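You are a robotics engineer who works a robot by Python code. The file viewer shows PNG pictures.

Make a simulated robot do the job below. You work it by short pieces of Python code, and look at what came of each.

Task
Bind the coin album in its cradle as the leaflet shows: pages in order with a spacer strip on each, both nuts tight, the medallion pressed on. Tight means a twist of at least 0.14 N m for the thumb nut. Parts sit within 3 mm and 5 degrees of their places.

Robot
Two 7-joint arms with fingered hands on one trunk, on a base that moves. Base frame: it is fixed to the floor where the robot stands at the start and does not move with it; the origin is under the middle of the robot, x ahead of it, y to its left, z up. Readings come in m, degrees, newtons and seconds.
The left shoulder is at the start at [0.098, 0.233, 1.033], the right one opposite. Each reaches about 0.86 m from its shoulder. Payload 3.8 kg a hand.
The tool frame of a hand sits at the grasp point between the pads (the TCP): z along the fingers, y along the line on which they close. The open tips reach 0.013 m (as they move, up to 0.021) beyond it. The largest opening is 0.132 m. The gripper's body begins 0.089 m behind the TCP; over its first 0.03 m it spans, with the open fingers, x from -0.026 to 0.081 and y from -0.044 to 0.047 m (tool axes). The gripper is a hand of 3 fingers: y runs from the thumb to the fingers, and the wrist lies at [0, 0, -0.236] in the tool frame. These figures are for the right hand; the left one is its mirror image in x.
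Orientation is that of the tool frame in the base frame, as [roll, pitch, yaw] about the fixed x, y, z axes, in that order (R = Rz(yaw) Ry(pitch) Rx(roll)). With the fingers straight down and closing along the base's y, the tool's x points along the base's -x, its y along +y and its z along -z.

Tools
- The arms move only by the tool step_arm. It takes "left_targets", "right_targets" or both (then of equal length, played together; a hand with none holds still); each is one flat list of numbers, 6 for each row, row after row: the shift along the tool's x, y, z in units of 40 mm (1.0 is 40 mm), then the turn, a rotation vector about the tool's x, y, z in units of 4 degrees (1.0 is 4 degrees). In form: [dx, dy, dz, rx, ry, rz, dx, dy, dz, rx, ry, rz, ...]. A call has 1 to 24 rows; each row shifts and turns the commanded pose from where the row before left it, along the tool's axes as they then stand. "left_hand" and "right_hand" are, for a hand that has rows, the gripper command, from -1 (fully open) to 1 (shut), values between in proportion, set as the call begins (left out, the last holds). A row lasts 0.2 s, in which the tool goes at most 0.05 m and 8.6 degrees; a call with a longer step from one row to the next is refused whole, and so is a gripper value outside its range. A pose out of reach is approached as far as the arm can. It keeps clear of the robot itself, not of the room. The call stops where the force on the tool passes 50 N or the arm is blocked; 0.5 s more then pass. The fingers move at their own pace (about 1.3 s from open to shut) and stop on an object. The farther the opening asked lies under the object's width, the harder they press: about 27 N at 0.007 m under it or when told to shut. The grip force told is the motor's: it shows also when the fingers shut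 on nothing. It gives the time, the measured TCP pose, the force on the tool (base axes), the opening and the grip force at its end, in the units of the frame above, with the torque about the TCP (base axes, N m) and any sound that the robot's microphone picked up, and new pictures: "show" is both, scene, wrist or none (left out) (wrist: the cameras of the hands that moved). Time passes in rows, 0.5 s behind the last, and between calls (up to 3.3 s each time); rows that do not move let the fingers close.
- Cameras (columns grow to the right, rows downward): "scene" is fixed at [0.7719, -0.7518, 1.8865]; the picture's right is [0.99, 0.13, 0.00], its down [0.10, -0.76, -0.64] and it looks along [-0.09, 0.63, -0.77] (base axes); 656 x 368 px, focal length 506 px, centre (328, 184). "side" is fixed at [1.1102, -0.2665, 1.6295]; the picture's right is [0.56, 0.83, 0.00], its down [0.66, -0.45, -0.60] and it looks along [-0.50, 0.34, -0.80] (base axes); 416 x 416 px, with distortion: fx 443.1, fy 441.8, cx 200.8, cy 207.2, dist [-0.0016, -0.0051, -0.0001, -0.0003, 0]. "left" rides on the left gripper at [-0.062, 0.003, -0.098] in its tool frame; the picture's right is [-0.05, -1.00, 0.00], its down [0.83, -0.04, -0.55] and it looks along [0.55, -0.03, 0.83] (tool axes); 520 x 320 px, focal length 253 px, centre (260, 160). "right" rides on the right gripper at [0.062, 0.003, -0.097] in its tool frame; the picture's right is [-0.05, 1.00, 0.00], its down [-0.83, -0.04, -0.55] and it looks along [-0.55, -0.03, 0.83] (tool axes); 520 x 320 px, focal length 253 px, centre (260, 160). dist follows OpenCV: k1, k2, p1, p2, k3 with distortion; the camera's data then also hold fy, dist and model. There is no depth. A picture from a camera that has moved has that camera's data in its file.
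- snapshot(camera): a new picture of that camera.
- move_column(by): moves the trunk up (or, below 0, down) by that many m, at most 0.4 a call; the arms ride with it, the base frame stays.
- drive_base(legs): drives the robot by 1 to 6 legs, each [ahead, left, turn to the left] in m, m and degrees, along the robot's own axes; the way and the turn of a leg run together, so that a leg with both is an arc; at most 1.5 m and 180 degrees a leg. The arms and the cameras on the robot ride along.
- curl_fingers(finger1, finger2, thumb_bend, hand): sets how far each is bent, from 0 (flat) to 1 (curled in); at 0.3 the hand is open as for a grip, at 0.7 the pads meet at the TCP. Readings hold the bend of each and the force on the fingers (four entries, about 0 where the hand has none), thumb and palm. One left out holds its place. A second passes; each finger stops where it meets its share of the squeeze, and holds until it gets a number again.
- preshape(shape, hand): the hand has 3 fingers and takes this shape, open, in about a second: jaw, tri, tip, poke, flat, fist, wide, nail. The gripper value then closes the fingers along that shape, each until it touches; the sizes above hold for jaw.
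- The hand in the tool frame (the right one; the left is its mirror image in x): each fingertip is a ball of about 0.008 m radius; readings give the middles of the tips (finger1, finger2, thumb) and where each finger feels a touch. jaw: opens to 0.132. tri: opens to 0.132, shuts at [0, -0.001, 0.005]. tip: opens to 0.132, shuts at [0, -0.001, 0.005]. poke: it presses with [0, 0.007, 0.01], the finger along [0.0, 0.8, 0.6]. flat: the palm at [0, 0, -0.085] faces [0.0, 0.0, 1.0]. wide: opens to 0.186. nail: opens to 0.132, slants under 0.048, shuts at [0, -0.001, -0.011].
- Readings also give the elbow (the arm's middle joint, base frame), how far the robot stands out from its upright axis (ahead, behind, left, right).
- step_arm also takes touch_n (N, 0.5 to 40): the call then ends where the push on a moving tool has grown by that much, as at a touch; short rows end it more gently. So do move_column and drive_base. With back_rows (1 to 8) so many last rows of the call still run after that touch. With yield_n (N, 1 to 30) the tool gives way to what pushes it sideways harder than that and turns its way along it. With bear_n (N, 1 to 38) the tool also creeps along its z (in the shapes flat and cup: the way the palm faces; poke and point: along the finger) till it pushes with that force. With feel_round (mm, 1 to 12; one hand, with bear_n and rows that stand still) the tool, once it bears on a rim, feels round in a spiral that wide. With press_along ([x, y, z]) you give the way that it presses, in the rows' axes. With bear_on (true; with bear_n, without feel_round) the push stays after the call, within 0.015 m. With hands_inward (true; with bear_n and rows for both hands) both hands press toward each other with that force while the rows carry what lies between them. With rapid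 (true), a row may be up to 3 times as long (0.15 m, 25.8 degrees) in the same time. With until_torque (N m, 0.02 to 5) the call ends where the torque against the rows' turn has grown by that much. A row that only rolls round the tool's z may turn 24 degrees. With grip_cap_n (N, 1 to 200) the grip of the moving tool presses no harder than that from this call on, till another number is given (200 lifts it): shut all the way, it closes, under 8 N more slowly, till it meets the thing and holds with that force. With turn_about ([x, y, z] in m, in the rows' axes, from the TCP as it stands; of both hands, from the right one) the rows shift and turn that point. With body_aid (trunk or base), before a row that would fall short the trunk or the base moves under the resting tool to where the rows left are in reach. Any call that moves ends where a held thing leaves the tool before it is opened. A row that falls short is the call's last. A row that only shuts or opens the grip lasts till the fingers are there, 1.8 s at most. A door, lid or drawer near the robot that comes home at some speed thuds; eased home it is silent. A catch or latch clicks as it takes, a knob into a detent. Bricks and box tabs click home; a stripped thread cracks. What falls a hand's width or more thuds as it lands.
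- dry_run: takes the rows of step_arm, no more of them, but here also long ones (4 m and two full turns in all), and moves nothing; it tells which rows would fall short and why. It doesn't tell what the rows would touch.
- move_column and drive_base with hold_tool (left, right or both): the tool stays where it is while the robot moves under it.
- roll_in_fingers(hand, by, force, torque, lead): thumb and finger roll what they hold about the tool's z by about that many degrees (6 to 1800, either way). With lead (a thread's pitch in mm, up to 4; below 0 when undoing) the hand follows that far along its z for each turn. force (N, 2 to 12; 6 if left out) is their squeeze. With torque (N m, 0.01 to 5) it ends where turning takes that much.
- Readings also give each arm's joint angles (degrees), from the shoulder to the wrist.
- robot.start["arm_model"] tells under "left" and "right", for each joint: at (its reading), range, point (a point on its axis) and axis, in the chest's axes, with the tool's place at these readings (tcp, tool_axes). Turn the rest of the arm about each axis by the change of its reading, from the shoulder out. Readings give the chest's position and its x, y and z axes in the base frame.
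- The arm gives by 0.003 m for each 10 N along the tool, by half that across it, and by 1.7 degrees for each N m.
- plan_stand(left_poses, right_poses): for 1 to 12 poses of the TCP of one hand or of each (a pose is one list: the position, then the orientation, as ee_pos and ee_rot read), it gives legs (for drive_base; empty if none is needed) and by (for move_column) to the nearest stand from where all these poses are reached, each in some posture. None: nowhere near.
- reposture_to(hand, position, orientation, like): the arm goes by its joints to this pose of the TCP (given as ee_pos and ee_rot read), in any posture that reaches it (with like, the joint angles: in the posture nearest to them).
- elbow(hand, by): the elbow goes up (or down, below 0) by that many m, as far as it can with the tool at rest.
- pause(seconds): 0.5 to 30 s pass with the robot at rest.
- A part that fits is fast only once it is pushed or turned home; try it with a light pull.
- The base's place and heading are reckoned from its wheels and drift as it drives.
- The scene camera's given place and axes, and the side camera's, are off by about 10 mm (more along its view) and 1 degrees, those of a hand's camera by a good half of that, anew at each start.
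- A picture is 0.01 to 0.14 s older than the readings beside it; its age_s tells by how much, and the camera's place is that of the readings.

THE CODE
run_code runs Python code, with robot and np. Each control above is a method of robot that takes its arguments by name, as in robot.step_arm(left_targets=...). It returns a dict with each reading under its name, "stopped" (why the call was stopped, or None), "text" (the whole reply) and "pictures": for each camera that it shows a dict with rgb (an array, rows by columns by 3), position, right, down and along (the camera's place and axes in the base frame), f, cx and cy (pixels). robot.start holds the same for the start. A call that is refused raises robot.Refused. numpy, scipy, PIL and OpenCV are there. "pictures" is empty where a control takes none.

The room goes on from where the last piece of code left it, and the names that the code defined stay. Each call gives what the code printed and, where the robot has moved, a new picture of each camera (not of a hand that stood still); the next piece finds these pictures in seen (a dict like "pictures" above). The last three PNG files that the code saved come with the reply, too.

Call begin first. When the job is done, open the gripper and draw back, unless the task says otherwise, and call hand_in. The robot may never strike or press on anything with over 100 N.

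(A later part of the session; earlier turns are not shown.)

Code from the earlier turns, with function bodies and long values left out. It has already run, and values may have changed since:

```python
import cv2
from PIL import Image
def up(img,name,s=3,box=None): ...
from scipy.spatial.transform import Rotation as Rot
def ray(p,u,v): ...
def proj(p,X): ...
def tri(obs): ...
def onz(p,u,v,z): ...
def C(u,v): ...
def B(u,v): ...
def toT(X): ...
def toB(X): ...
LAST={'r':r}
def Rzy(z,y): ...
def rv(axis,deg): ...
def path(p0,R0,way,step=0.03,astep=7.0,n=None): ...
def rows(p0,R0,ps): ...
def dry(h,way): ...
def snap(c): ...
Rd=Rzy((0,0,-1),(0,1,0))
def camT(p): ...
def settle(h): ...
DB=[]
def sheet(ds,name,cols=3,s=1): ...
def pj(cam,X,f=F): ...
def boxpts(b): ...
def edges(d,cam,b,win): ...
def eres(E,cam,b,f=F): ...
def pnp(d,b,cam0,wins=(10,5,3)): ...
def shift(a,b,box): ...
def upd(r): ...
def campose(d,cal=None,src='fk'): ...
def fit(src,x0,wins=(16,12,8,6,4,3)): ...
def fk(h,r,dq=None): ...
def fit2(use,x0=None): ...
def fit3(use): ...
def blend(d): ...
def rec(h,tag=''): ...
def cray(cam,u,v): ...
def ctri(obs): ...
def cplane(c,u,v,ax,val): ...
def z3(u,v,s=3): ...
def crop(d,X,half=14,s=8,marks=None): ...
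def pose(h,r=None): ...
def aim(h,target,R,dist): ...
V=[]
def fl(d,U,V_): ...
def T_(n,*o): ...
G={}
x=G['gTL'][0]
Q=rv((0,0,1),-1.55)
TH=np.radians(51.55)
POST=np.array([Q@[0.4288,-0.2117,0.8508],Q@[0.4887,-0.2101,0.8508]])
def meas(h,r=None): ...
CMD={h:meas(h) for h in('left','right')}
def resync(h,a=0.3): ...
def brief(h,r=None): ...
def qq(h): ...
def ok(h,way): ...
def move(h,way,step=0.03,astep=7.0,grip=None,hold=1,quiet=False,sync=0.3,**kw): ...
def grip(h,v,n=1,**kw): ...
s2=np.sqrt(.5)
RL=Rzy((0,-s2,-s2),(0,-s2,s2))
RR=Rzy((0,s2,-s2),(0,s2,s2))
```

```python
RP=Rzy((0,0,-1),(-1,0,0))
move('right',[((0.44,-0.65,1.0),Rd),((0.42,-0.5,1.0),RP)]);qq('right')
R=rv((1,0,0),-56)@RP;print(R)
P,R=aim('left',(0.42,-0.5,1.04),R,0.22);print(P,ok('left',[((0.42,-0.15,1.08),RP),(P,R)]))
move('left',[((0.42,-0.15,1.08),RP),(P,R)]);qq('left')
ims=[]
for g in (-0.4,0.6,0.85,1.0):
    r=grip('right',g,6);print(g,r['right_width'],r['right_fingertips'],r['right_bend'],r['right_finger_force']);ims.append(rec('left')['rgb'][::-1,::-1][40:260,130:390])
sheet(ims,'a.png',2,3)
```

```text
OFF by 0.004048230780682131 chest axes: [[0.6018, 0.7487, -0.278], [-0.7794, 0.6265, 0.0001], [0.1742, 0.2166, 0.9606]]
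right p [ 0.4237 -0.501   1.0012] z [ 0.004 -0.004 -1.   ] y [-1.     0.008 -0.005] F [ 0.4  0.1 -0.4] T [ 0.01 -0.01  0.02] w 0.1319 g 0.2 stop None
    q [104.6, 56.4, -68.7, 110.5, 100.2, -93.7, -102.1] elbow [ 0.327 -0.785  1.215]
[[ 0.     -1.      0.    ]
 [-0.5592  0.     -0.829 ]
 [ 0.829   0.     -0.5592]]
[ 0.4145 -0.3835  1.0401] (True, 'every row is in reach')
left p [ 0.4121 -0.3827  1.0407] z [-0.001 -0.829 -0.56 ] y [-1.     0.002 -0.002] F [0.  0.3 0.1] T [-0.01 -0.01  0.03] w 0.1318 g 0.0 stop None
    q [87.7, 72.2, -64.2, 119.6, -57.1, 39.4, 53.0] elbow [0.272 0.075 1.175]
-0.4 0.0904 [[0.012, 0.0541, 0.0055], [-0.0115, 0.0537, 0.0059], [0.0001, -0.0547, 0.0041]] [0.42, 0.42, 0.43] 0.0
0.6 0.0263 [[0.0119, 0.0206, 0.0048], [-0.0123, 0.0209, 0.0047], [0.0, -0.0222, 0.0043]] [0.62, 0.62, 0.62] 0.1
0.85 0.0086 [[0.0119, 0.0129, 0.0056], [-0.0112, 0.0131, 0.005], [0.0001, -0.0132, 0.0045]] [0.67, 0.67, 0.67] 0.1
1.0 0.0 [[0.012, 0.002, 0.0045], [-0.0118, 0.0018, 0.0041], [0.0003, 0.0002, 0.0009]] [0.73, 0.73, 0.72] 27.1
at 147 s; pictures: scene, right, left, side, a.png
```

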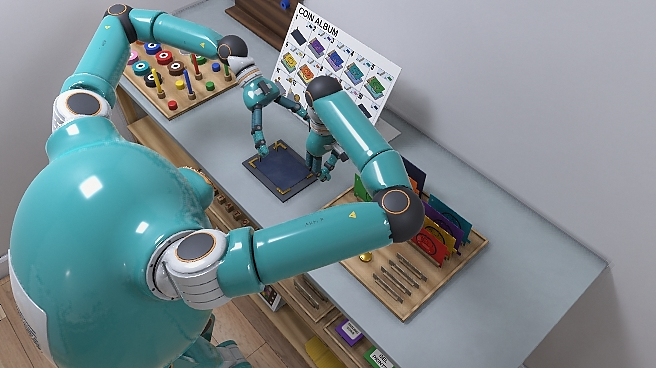

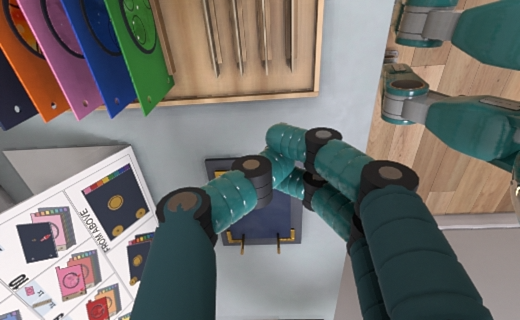

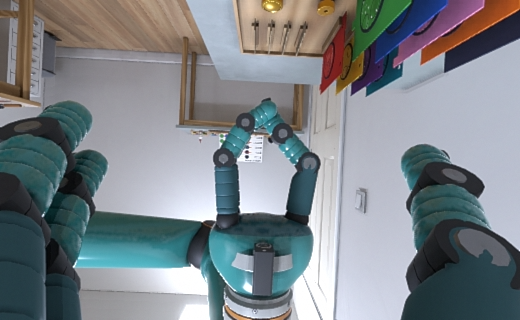

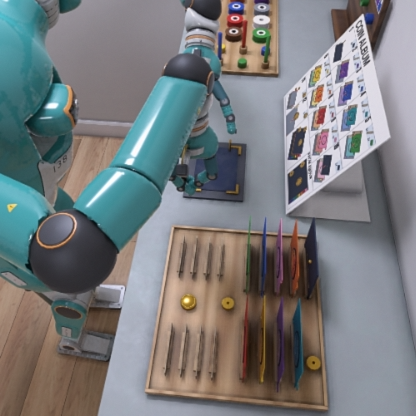

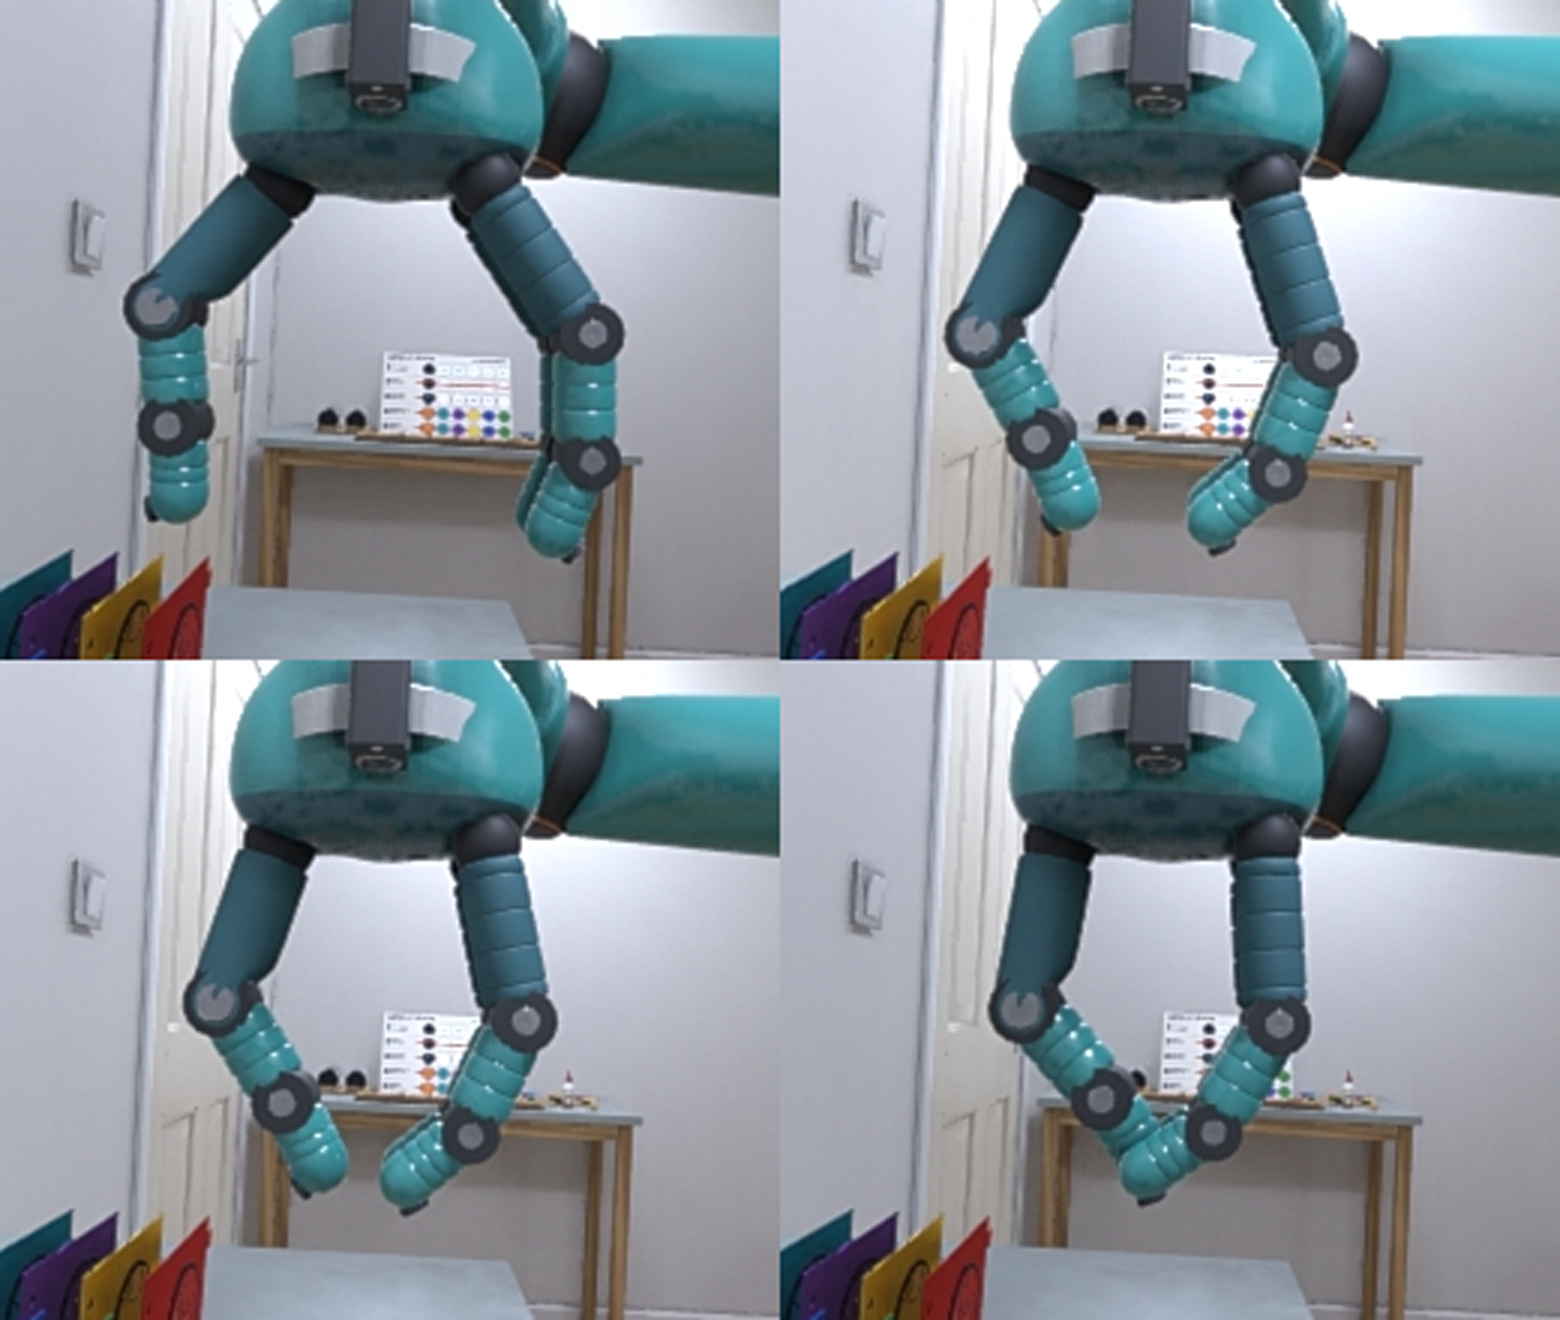

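```python
ims=[]
for sh in ('tri','tip','nail'):
    r=upd(robot.preshape(shape=sh,hand='right'))
    for g in (-0.45,0.88):
        r=grip('right',g,7);print(sh,g,r['right_width'],r['right_fingertips'],r['right_bend'],r['right_finger_force']);ims.append(rec('left')['rgb'][::-1,::-1][70:240,165:345])
sheet(ims[0::2]+ims[1::2],'a.png',3,3)
```

```text
tri -0.45 0.095 [[0.0124, 0.0561, 0.006], [-0.012, 0.0559, 0.0062], [-0.0001, -0.0565, 0.0044]] [0.41, 0.41, 0.42] 0.0
tri 0.88 0.0073 [[0.0115, 0.0107, 0.0044], [-0.0119, 0.0106, 0.005], [-0.0009, -0.0127, 0.0047]] [0.68, 0.68, 0.68] 0.1
tip -0.45 0.092 [[0.012, 0.0567, 0.0056], [-0.0121, 0.0558, 0.0046], [0.0004, -0.0563, 0.0043]] [0.41, 0.41, 0.43] 0.0
tip 0.88 0.0076 [[0.0121, 0.0125, 0.0055], [-0.012, 0.0125, 0.0052], [-0.0003, -0.0141, 0.0046]] [0.68, 0.68, 0.68] 0.0
nail -0.45 0.0952 [[0.0118, 0.0553, 0.0055], [-0.0119, 0.0553, 0.0046], [0.0007, -0.0569, 0.0036]] [0.41, 0.41, 0.41] 0.0
nail 0.88 0.0083 [[0.0115, 0.0123, -0.0114], [-0.0118, 0.0121, -0.0105], [0.0, -0.0125, -0.012]] [0.73, 0.73, 0.57] 0.0
at 166 s; pictures: scene, right, side, a.png
```

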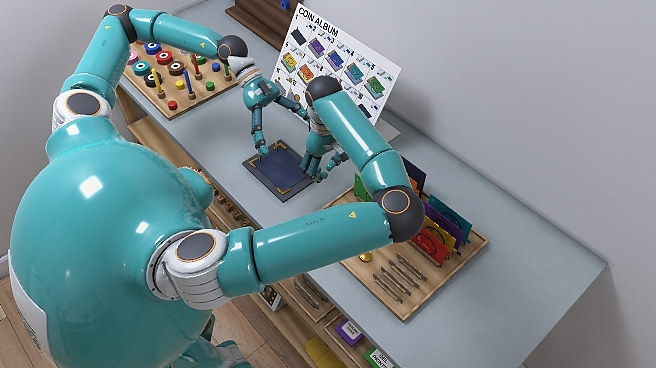

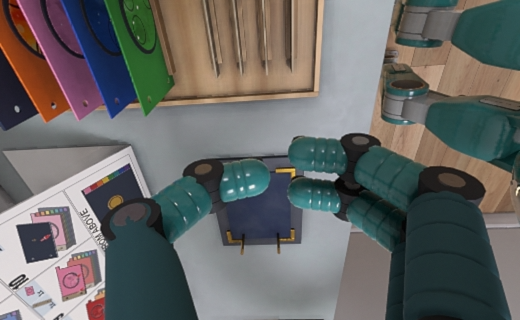

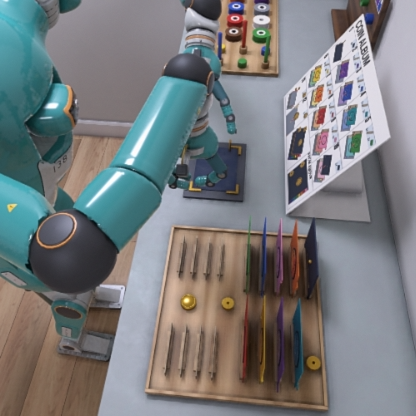

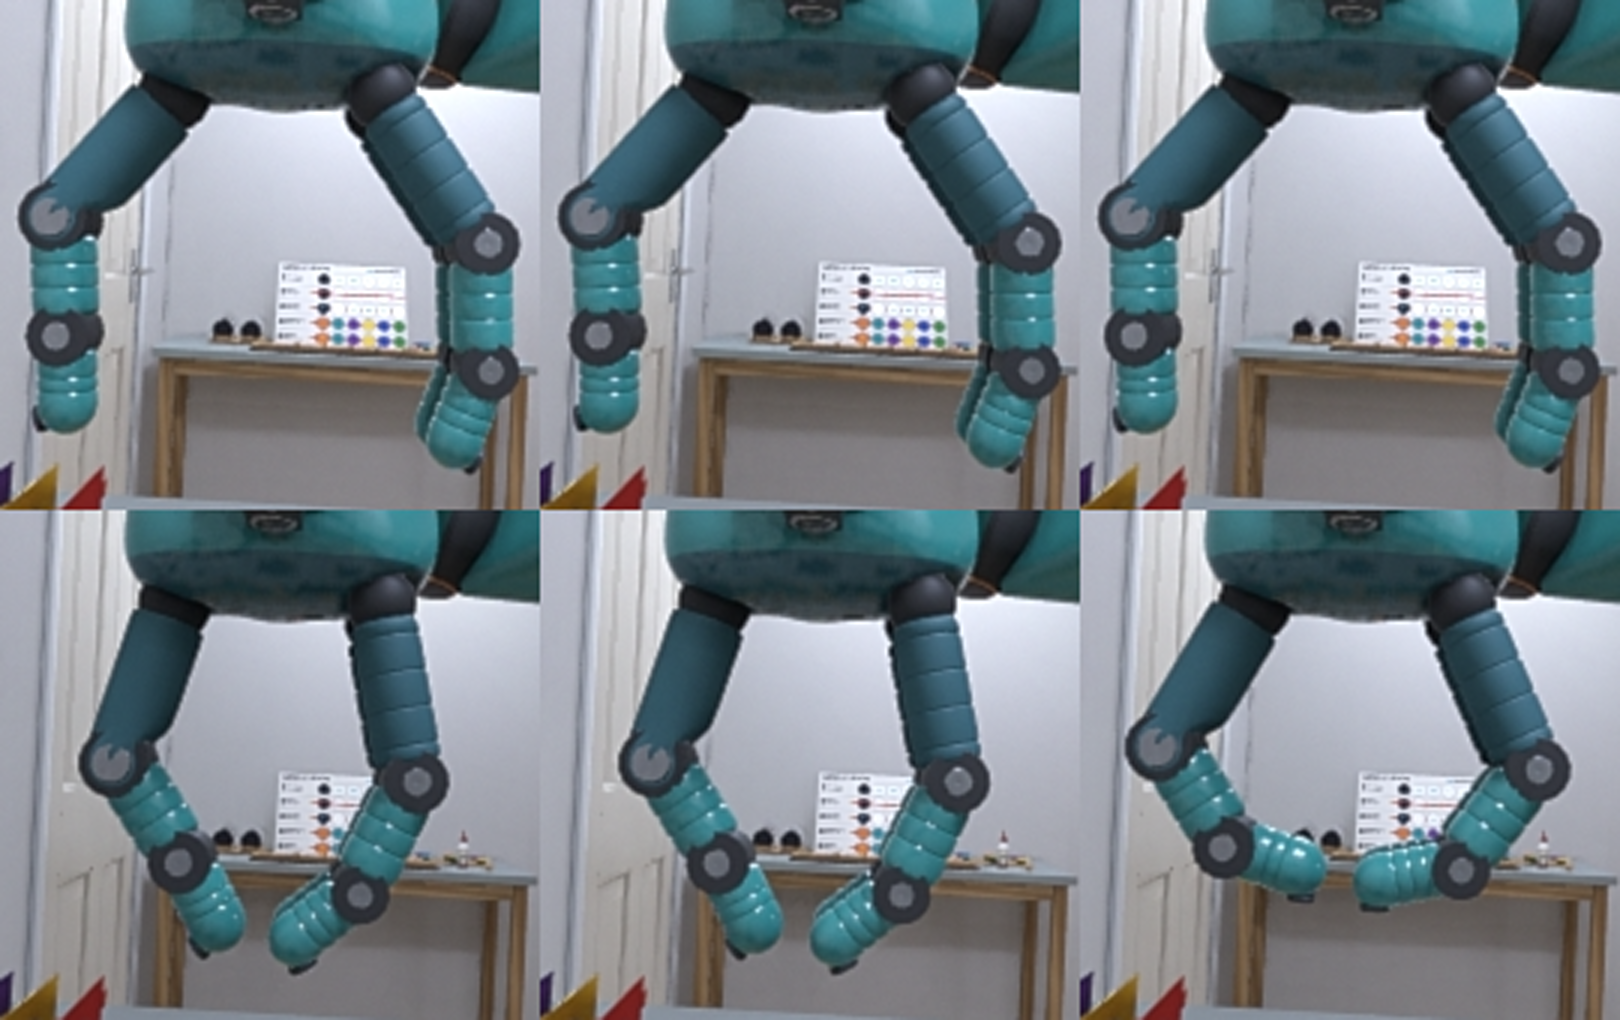

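```python
upd(robot.preshape(shape='jaw',hand='right'))
RHL=Rzy((0,-s2,-s2),(0,s2,-s2));RHR=Rzy((0,s2,-s2),(0,s2,s2))
move('left',[((0.45,-0.22,1.06),rv((1,0,0),-45)@RP),((0.45,-0.22,1.06),RHL)]);qq('left')
def pagegrip(c):
    L_,R_=G[c+'L'],G[c+'R'];y=L_[1]-0.097;x=np.interp(-y,[-L_[1],-R_[1]],[L_[0],R_[0]]);return np.array([x,y,(L_[2]+R_[2])/2])
g=pagegrip('purple');print(g,ok('right',[(g+[0,0,0.06],RP),(g,RP)]))
move('right',[(g+[0,0,0.07],RP),(g+[0,0,0.02],RP)],grip=0.86,hold=2);qq('right')
d=rec('right');print(d['r']['right_fingertips'])
def over(d,pts,name='a.png',s=3,lines=None,flip=False):
    im=cv2.resize(d['rgb'],None,fx=s,fy=s,interpolation=cv2.INTER_CUBIC)
    f=lambda X:tuple((((pj(d['cam'],X) if len(X)==3 else np.array(X))+.5)*s-.5).round().astype(int).tolist())
    for a,b in lines or []:cv2.line(im,f(a),f(b),(255,0,0),1)
    for X in pts:cv2.drawMarker(im,f(X),(255,0,0),cv2.MARKER_CROSS,9,1)
    if name:Image.fromarray(im).save(name)
    return im
over(d,[G[c+e] for c in('purple','teal','yellow','red') for e in 'LR'])
```

```text
left p [ 0.4504 -0.2189  1.0615] z [ 0.006 -0.705 -0.709] y [ 0.003  0.709 -0.705] F [-0.2  0.3 -1.6] T [ 0.03 -0.02 -0.01] w 0.1318 g 0.0 stop None
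    q [74.0, 83.3, -42.3, 106.3, -50.6, 69.7, -50.9] elbow [0.215 0.122 1.173]
[ 0.6021 -0.76    0.9004] (True, 'every row is in reach')
right p [ 0.6042 -0.7613  0.9226] z [ 0.005 -0.003 -1.   ] y [-1.     0.    -0.005] F [-0.1 -0.6  0.2] T [-0.02  0.01 -0.01] w 0.0088 g 0.0 stop None
    q [92.2, 61.0, -70.6, 58.6, 92.1, -88.4, -162.6] elbow [ 0.309 -0.822  1.165]
[[0.012, 0.0124, 0.0049], [-0.0119, 0.0118, 0.0053], [0.0003, -0.0137, 0.0035]]
at 175 s; pictures: scene, right, left, side, a.png
```

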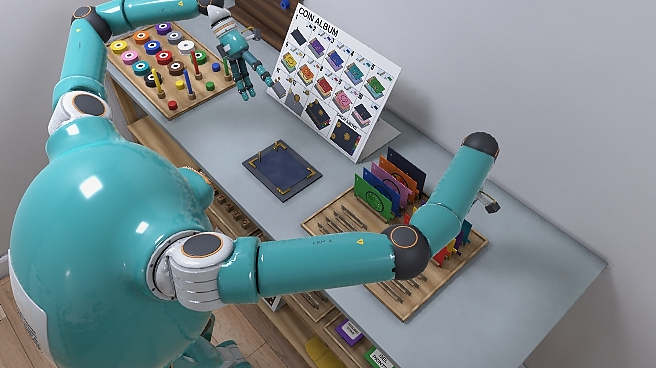

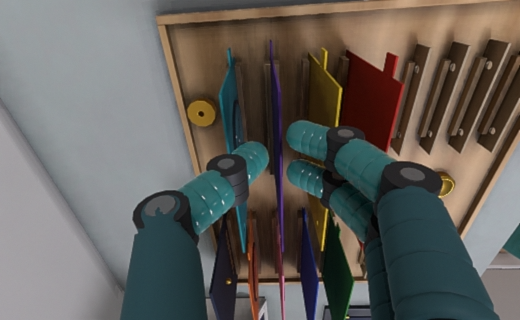

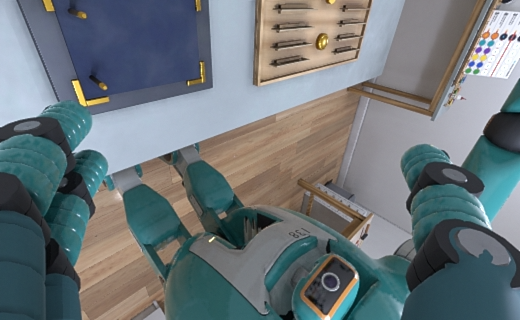

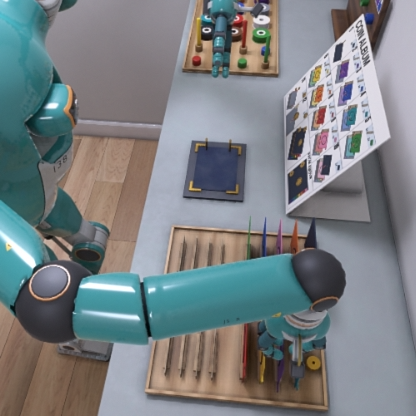

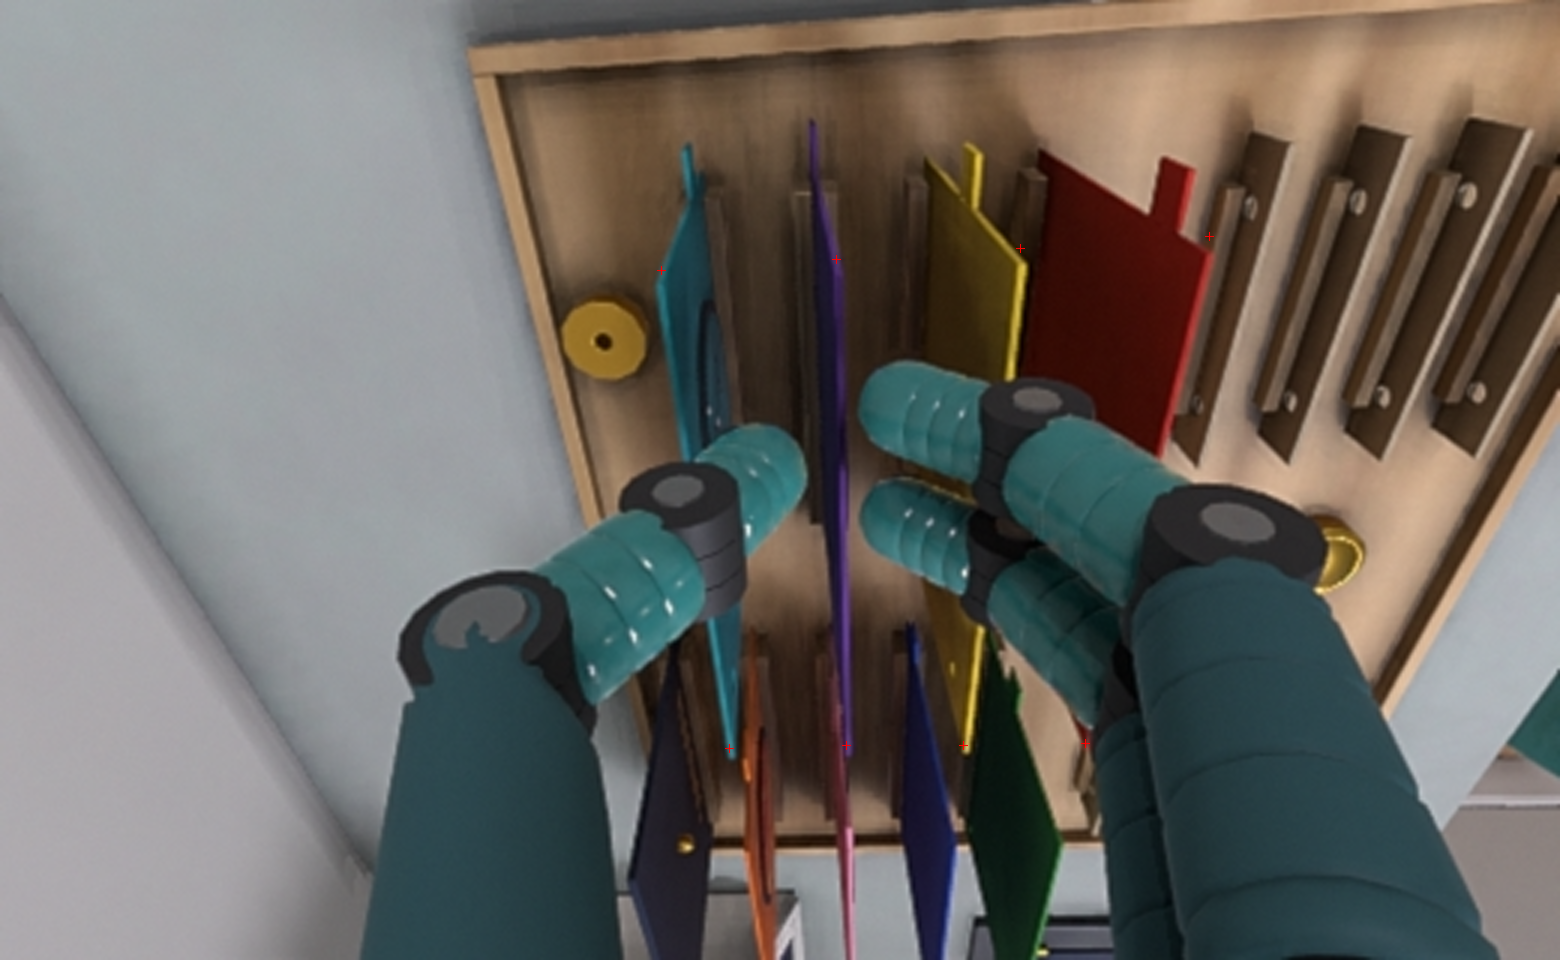

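```python
def resync(h,a=0.3):
    P,R=CMD[h];Pm,Rm=meas(h);w=Rot.from_matrix(Rm@R.T).as_rotvec()
    if LAST['r']['stopped'] or np.linalg.norm(Pm-P)>0.005 or np.linalg.norm(w)>0.025:a=1
    CMD[h]=(P+a*(Pm-P),Rot.from_rotvec(a*w).as_matrix()@R)
def move(h,way,step=0.03,astep=7.0,grip=None,hold=1,quiet=False,sync=None,**kw):
    p0,R0=CMD[h];ps=path(p0,R0,way,step,astep);ps+=[ps[-1]]*hold;rw=rows(p0,R0,ps)
    for i in range(0,len(rw),24):
        a={h+'_targets':rw[i:i+24].ravel().tolist()}
        if grip is not None and i==0:a[h+'_hand']=float(grip)
        r=upd(robot.step_arm(**a,**kw))
        if r['stopped']:break
    CMD[h]=ps[-1];err=np.linalg.norm(meas(h)[0]-ps[-1][0])
    if sync is None:sync=min(0.9,0.35+np.linalg.norm(ps[-1][0]-p0)/0.25+Rot.from_matrix(ps[-1][1]@R0.T).magnitude()/2)
    resync(h,sync)
    if err>0.005 and not r['stopped']:print('OFF by',round(err,4),r['text'].split('\n')[0][:200])
    if not quiet or r['stopped']:brief(h)
    return r
resync('right',0.8)
g=pagegrip('purple')+[0.0003,0,0]
move('right',[(g+[0,0,0.012],RP)])
move('right',[(g,RP)],step=0.003,touch_n=3)
d=rec('right');print(d['r']['right_fingertips'],d['r']['right_finger forces'])
over(d,[G[c+e] for c in('purple','teal','yellow','red') for e in 'LR']);
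```

```text
right p [ 0.6021 -0.7595  0.9117] z [-0.002  0.002 -1.   ] y [-1.     0.001  0.002] F [-0.4  0.6 -0.4] T [-0.02 -0.03  0.  ] w 0.0088 g 0.1 stop None
right p [ 0.6021 -0.7589  0.9005] z [-0.003  0.002 -1.   ] y [-1.     0.001  0.003] F [0.5 0.  0.6] T [0.   0.04 0.01] w 0.0088 g 0.1 stop None
[[0.012, 0.0124, 0.0049], [-0.0119, 0.0118, 0.0053], [0.0003, -0.0137, 0.0035]] [0.5, 0.1, 0.0, 0.0, 0.1, 0.0]
at 176 s; pictures: scene, right, side, a.png
```

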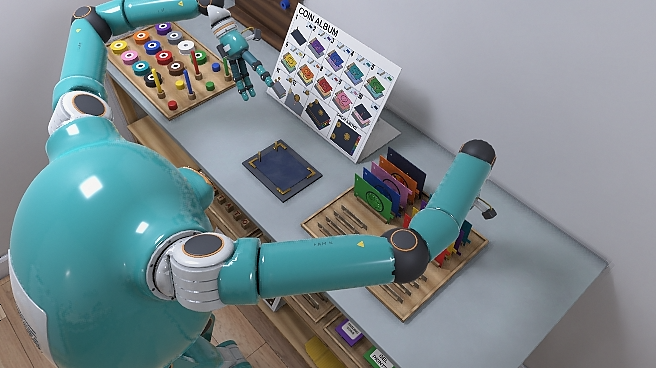

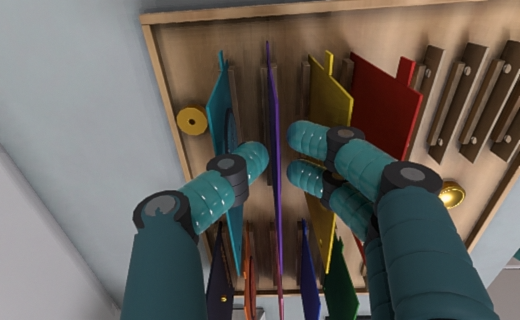

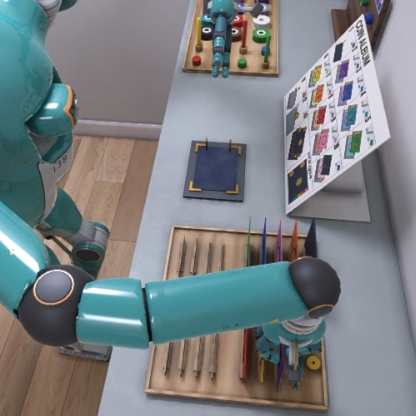

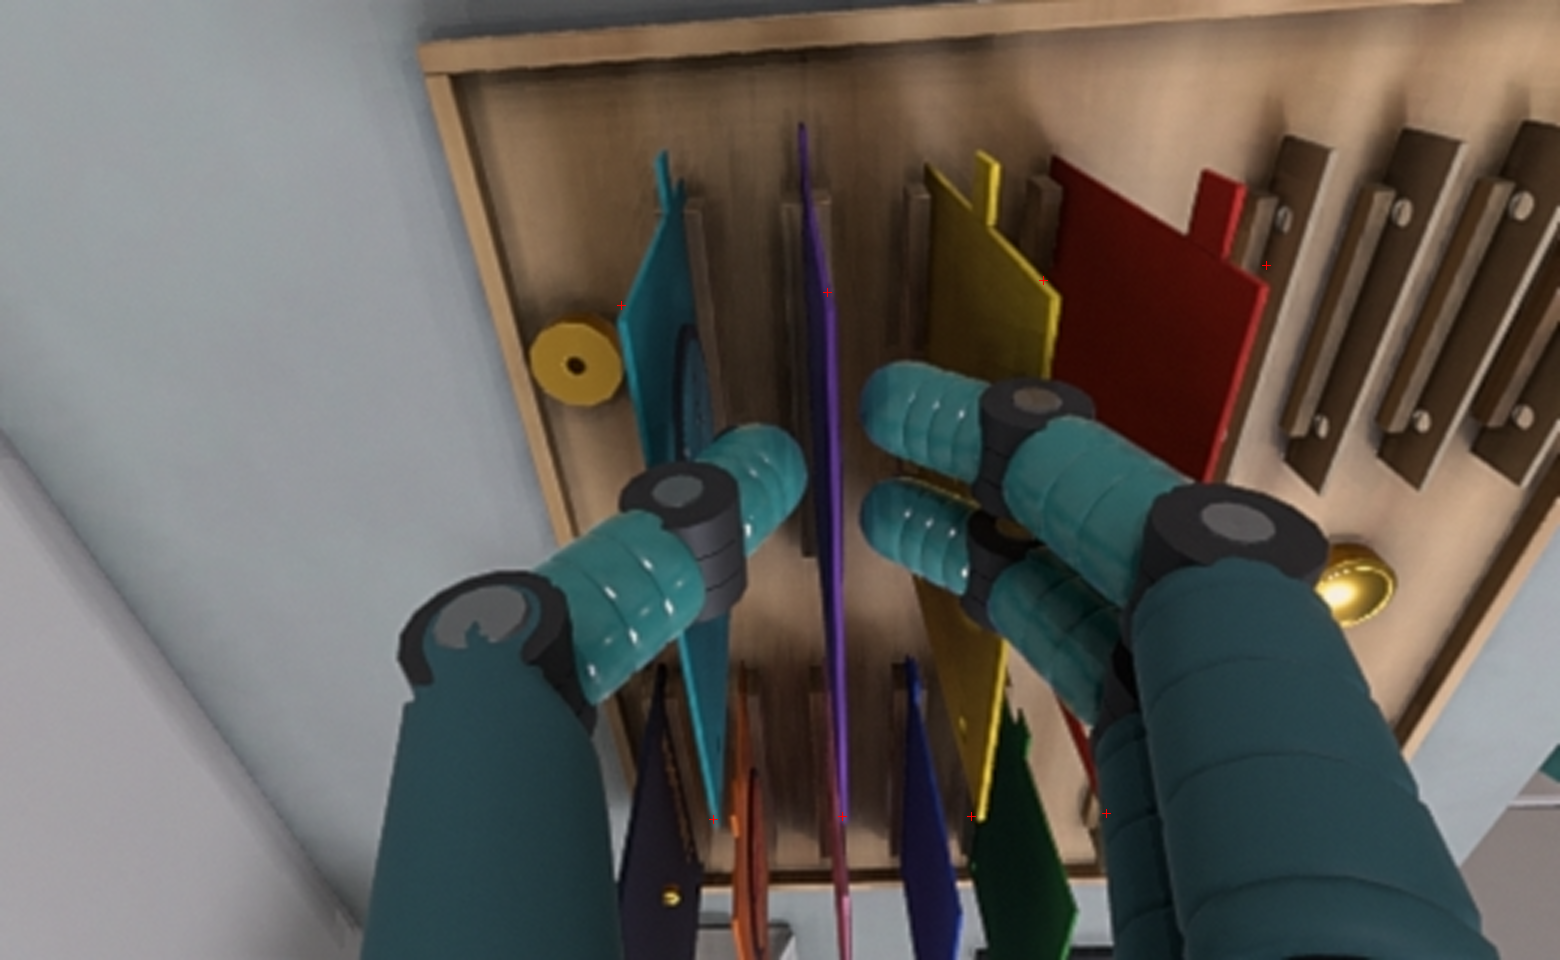

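```python
r=grip('right',1.0,3,grip_cap_n=20);brief('right');print(r['right_fingertips'],r['right_finger forces'])
move('right',[(g+[0,0,0.02],RP)],step=0.005,touch_n=8)
r=LAST['r'];print(r['text'])
d=rec('right');over(d,[]);
```

```text
right p [ 0.6023 -0.7605  0.8991] z [-0.003  0.001 -1.   ] y [-1.     0.001  0.003] F [-0.6  0.1  0.3] T [-0.01  0.01  0.  ] w 0.0002 g 19.7 stop None
[[0.0118, 0.0061, 0.0043], [-0.0117, 0.0072, 0.0048], [0.0005, -0.0062, 0.0033]] [8.6, 8.6, 0.0, 0.0, 17.1, 0.0]
right p [ 0.6017 -0.7605  0.9212] z [-0.001  0.002 -1.   ] y [-1.     0.001  0.001] F [ 0.9 -0.2  0.4] T [-0.03 -0.02  0.03] w 0.0002 g 19.6 stop None
clock: 178.9
left_ee_pos: [0.4518, 0.2166, 1.0607]
left_ee_rot: [-135.1, 0.3, -128.3]
left_contact_force: [0.5, 0.5, -0.4]
left_wrist_torque: [-0.02, -0.01, 0.0]
left_width: 0.1318
left_finger_force: 0.0
left_shape: jaw
left_bend: [0.3, 0.3, 0.3]
left_finger forces: [0.1, 0.0, 0.0, 0.0, 0.0, 0.0]
left_fingertips: [[-0.0127, 0.0738, 0.0051], [0.0118, 0.0734, 0.0054], [-0.0004, -0.0751, 0.0042]]
left_joint angles: [74.0, 83.3, -42.3, 106.4, -50.5, 69.7, -50.8]
left_elbow: [0.0372, 0.2413, 1.1708]
right_ee_pos: [0.9701, -0.0019, 0.9209]
right_ee_rot: [179.9, 0.1, -38.5]
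right_contact_force: [0.7, 0.6, 0.4]
right_wrist_torque: [0.0, -0.04, 0.03]
right_width: 0.0002
right_finger_force: 19.6
right_shape: jaw
right_bend: [0.71, 0.71, 0.71]
right_finger forces: [8.9, 8.7, 0.0, 0.1, 17.4, 0.0]
right_fingertips: [[0.0118, 0.0061, 0.0043], [-0.0122, 0.0058, 0.0047], [0.0005, -0.0062, 0.0033]]
right_touch: [[0.011, 0.0011, 0.0046], [-0.0125, 0.0, 0.0039], [0.0003, 0.0005, 0.0042]]
right_joint angles: [92.9, 61.6, -72.1, 59.4, 93.5, -87.9, -162.2]
right_elbow: [0.8363, -0.2682, 1.166]
right joints allow a turn about the tool's z of: [330.0, -10.0]
trunk travel left (down, up): [-0.445, 0.037]
robot x, y, heading: [0.3094, -0.2481, 51.2]
stands out: [0.664, 0.28, 0.587, 0.491]
chest position: [0.3126, -0.2411, 1.1502]
chest axes: [[0.6015, 0.7483, -0.2795], [-0.7794, 0.6265, 0.0], [0.1751, 0.2179, 0.9601]]
at 179 s; pictures: scene, right, side, a.png
```

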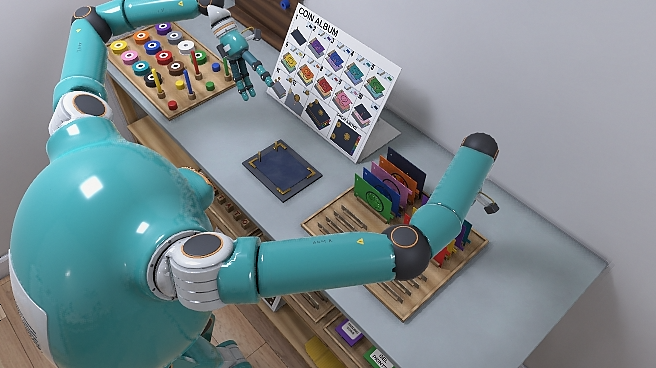

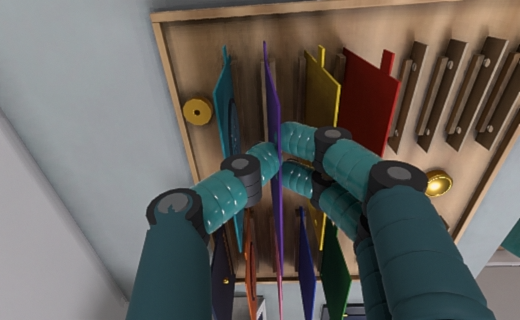

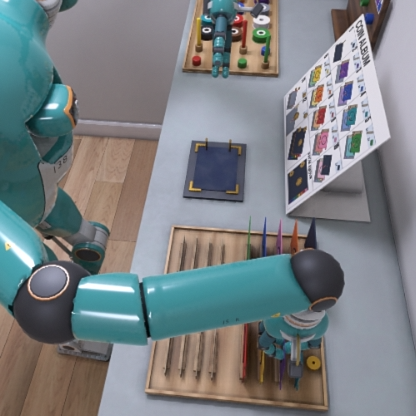

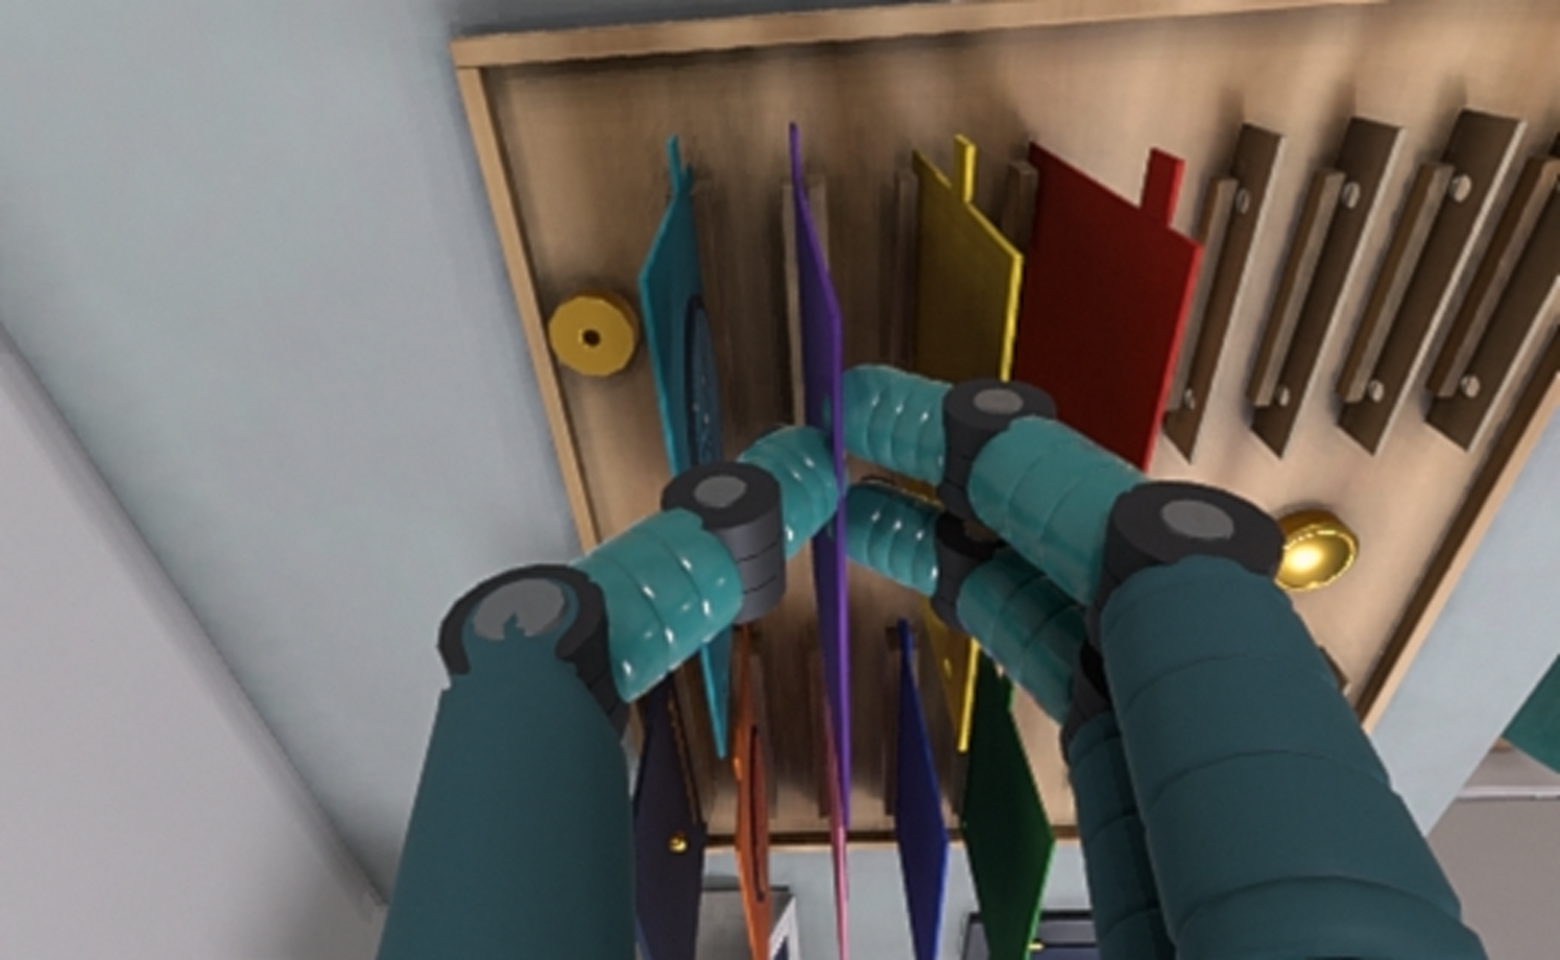

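```python
RPG=np.stack([(-1,0,0),(0,-s2,s2),(0,s2,s2)],1).astype(float);OPG=np.array([0.4955,-0.37,0.99])
HR=OPG+RPG@[0.088,0.047,0]
way=[((g[0],g[1],1.03),RP),((0.48,-0.60,1.06),rv((0,0,1),60)@Rd),((0.43,-0.48,1.05),rv((1,0,0),20)@Rd),(HR,RHR)]
print(ok('right',way))
move('right',way[:1],step=0.015)
move('right',way[1:],step=0.02,astep=5);qq('right')
move('right',[(HR,RHR)])
HL=OPG+RPG@[0.031,0,0.005];n_=RPG[:,2]
print(ok('left',[(HL+0.06*n_,RHL),(HL,RHL)]))
move('left',[(HL+0.06*n_,RHL)]);qq('left')
dl=rec('left');dr=rec('right')
def outline(O,R,a=(-0.009,0.120),b=0.047):
    c=[O+R@[x,y,0] for x,y in((a[0],-b),(a[0],b),(a[1],b),(a[1],-b))];return list(zip(c,c[1:]+c[:1]))
over(dl,[OPG+RPG@[0,s*0.03,0] for s in(-1,1)],'a.png',2,outline(OPG,RPG));
```

```text
(True, 'every row is in reach')
right p [ 0.6011 -0.7604  1.0305] z [-0.002  0.002 -1.   ] y [-1.    -0.001  0.002] F [-0.4 -0.7  0.1] T [-0.02  0.01  0.03] w 0.0002 g 19.5 stop None
right p [ 0.4103 -0.4033  1.0231] z [ 0.007  0.706 -0.708] y [-0.003  0.708  0.706] F [-0.  -0.1 -1.3] T [-0.04  0.   -0.02] w 0.0002 g 20.0 stop None
    q [90.7, 66.3, -62.5, 118.8, 109.7, -50.4, -22.7] elbow [ 0.291 -0.846  1.175]
right p [ 0.4076 -0.404   1.0234] z [ 0.003  0.71  -0.704] y [0.004 0.704 0.71 ] F [ 0.2  0.  -1.2] T [-0.03  0.07 -0.01] w 0.0002 g 19.8 stop None
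(True, 'every row is in reach')
left p [ 0.4624 -0.3233  1.0353] z [-0.    -0.706 -0.708] y [ 0.006  0.708 -0.706] F [-0.3 -0.6  0.2] T [ 0.03 -0.   -0.04] w 0.1318 g 0.0 stop None
    q [81.9, 68.6, -50.4, 107.2, -63.0, 62.7, -37.6] elbow [0.278 0.071 1.152]
at 189 s; pictures: scene, right, left, side, a.png
```

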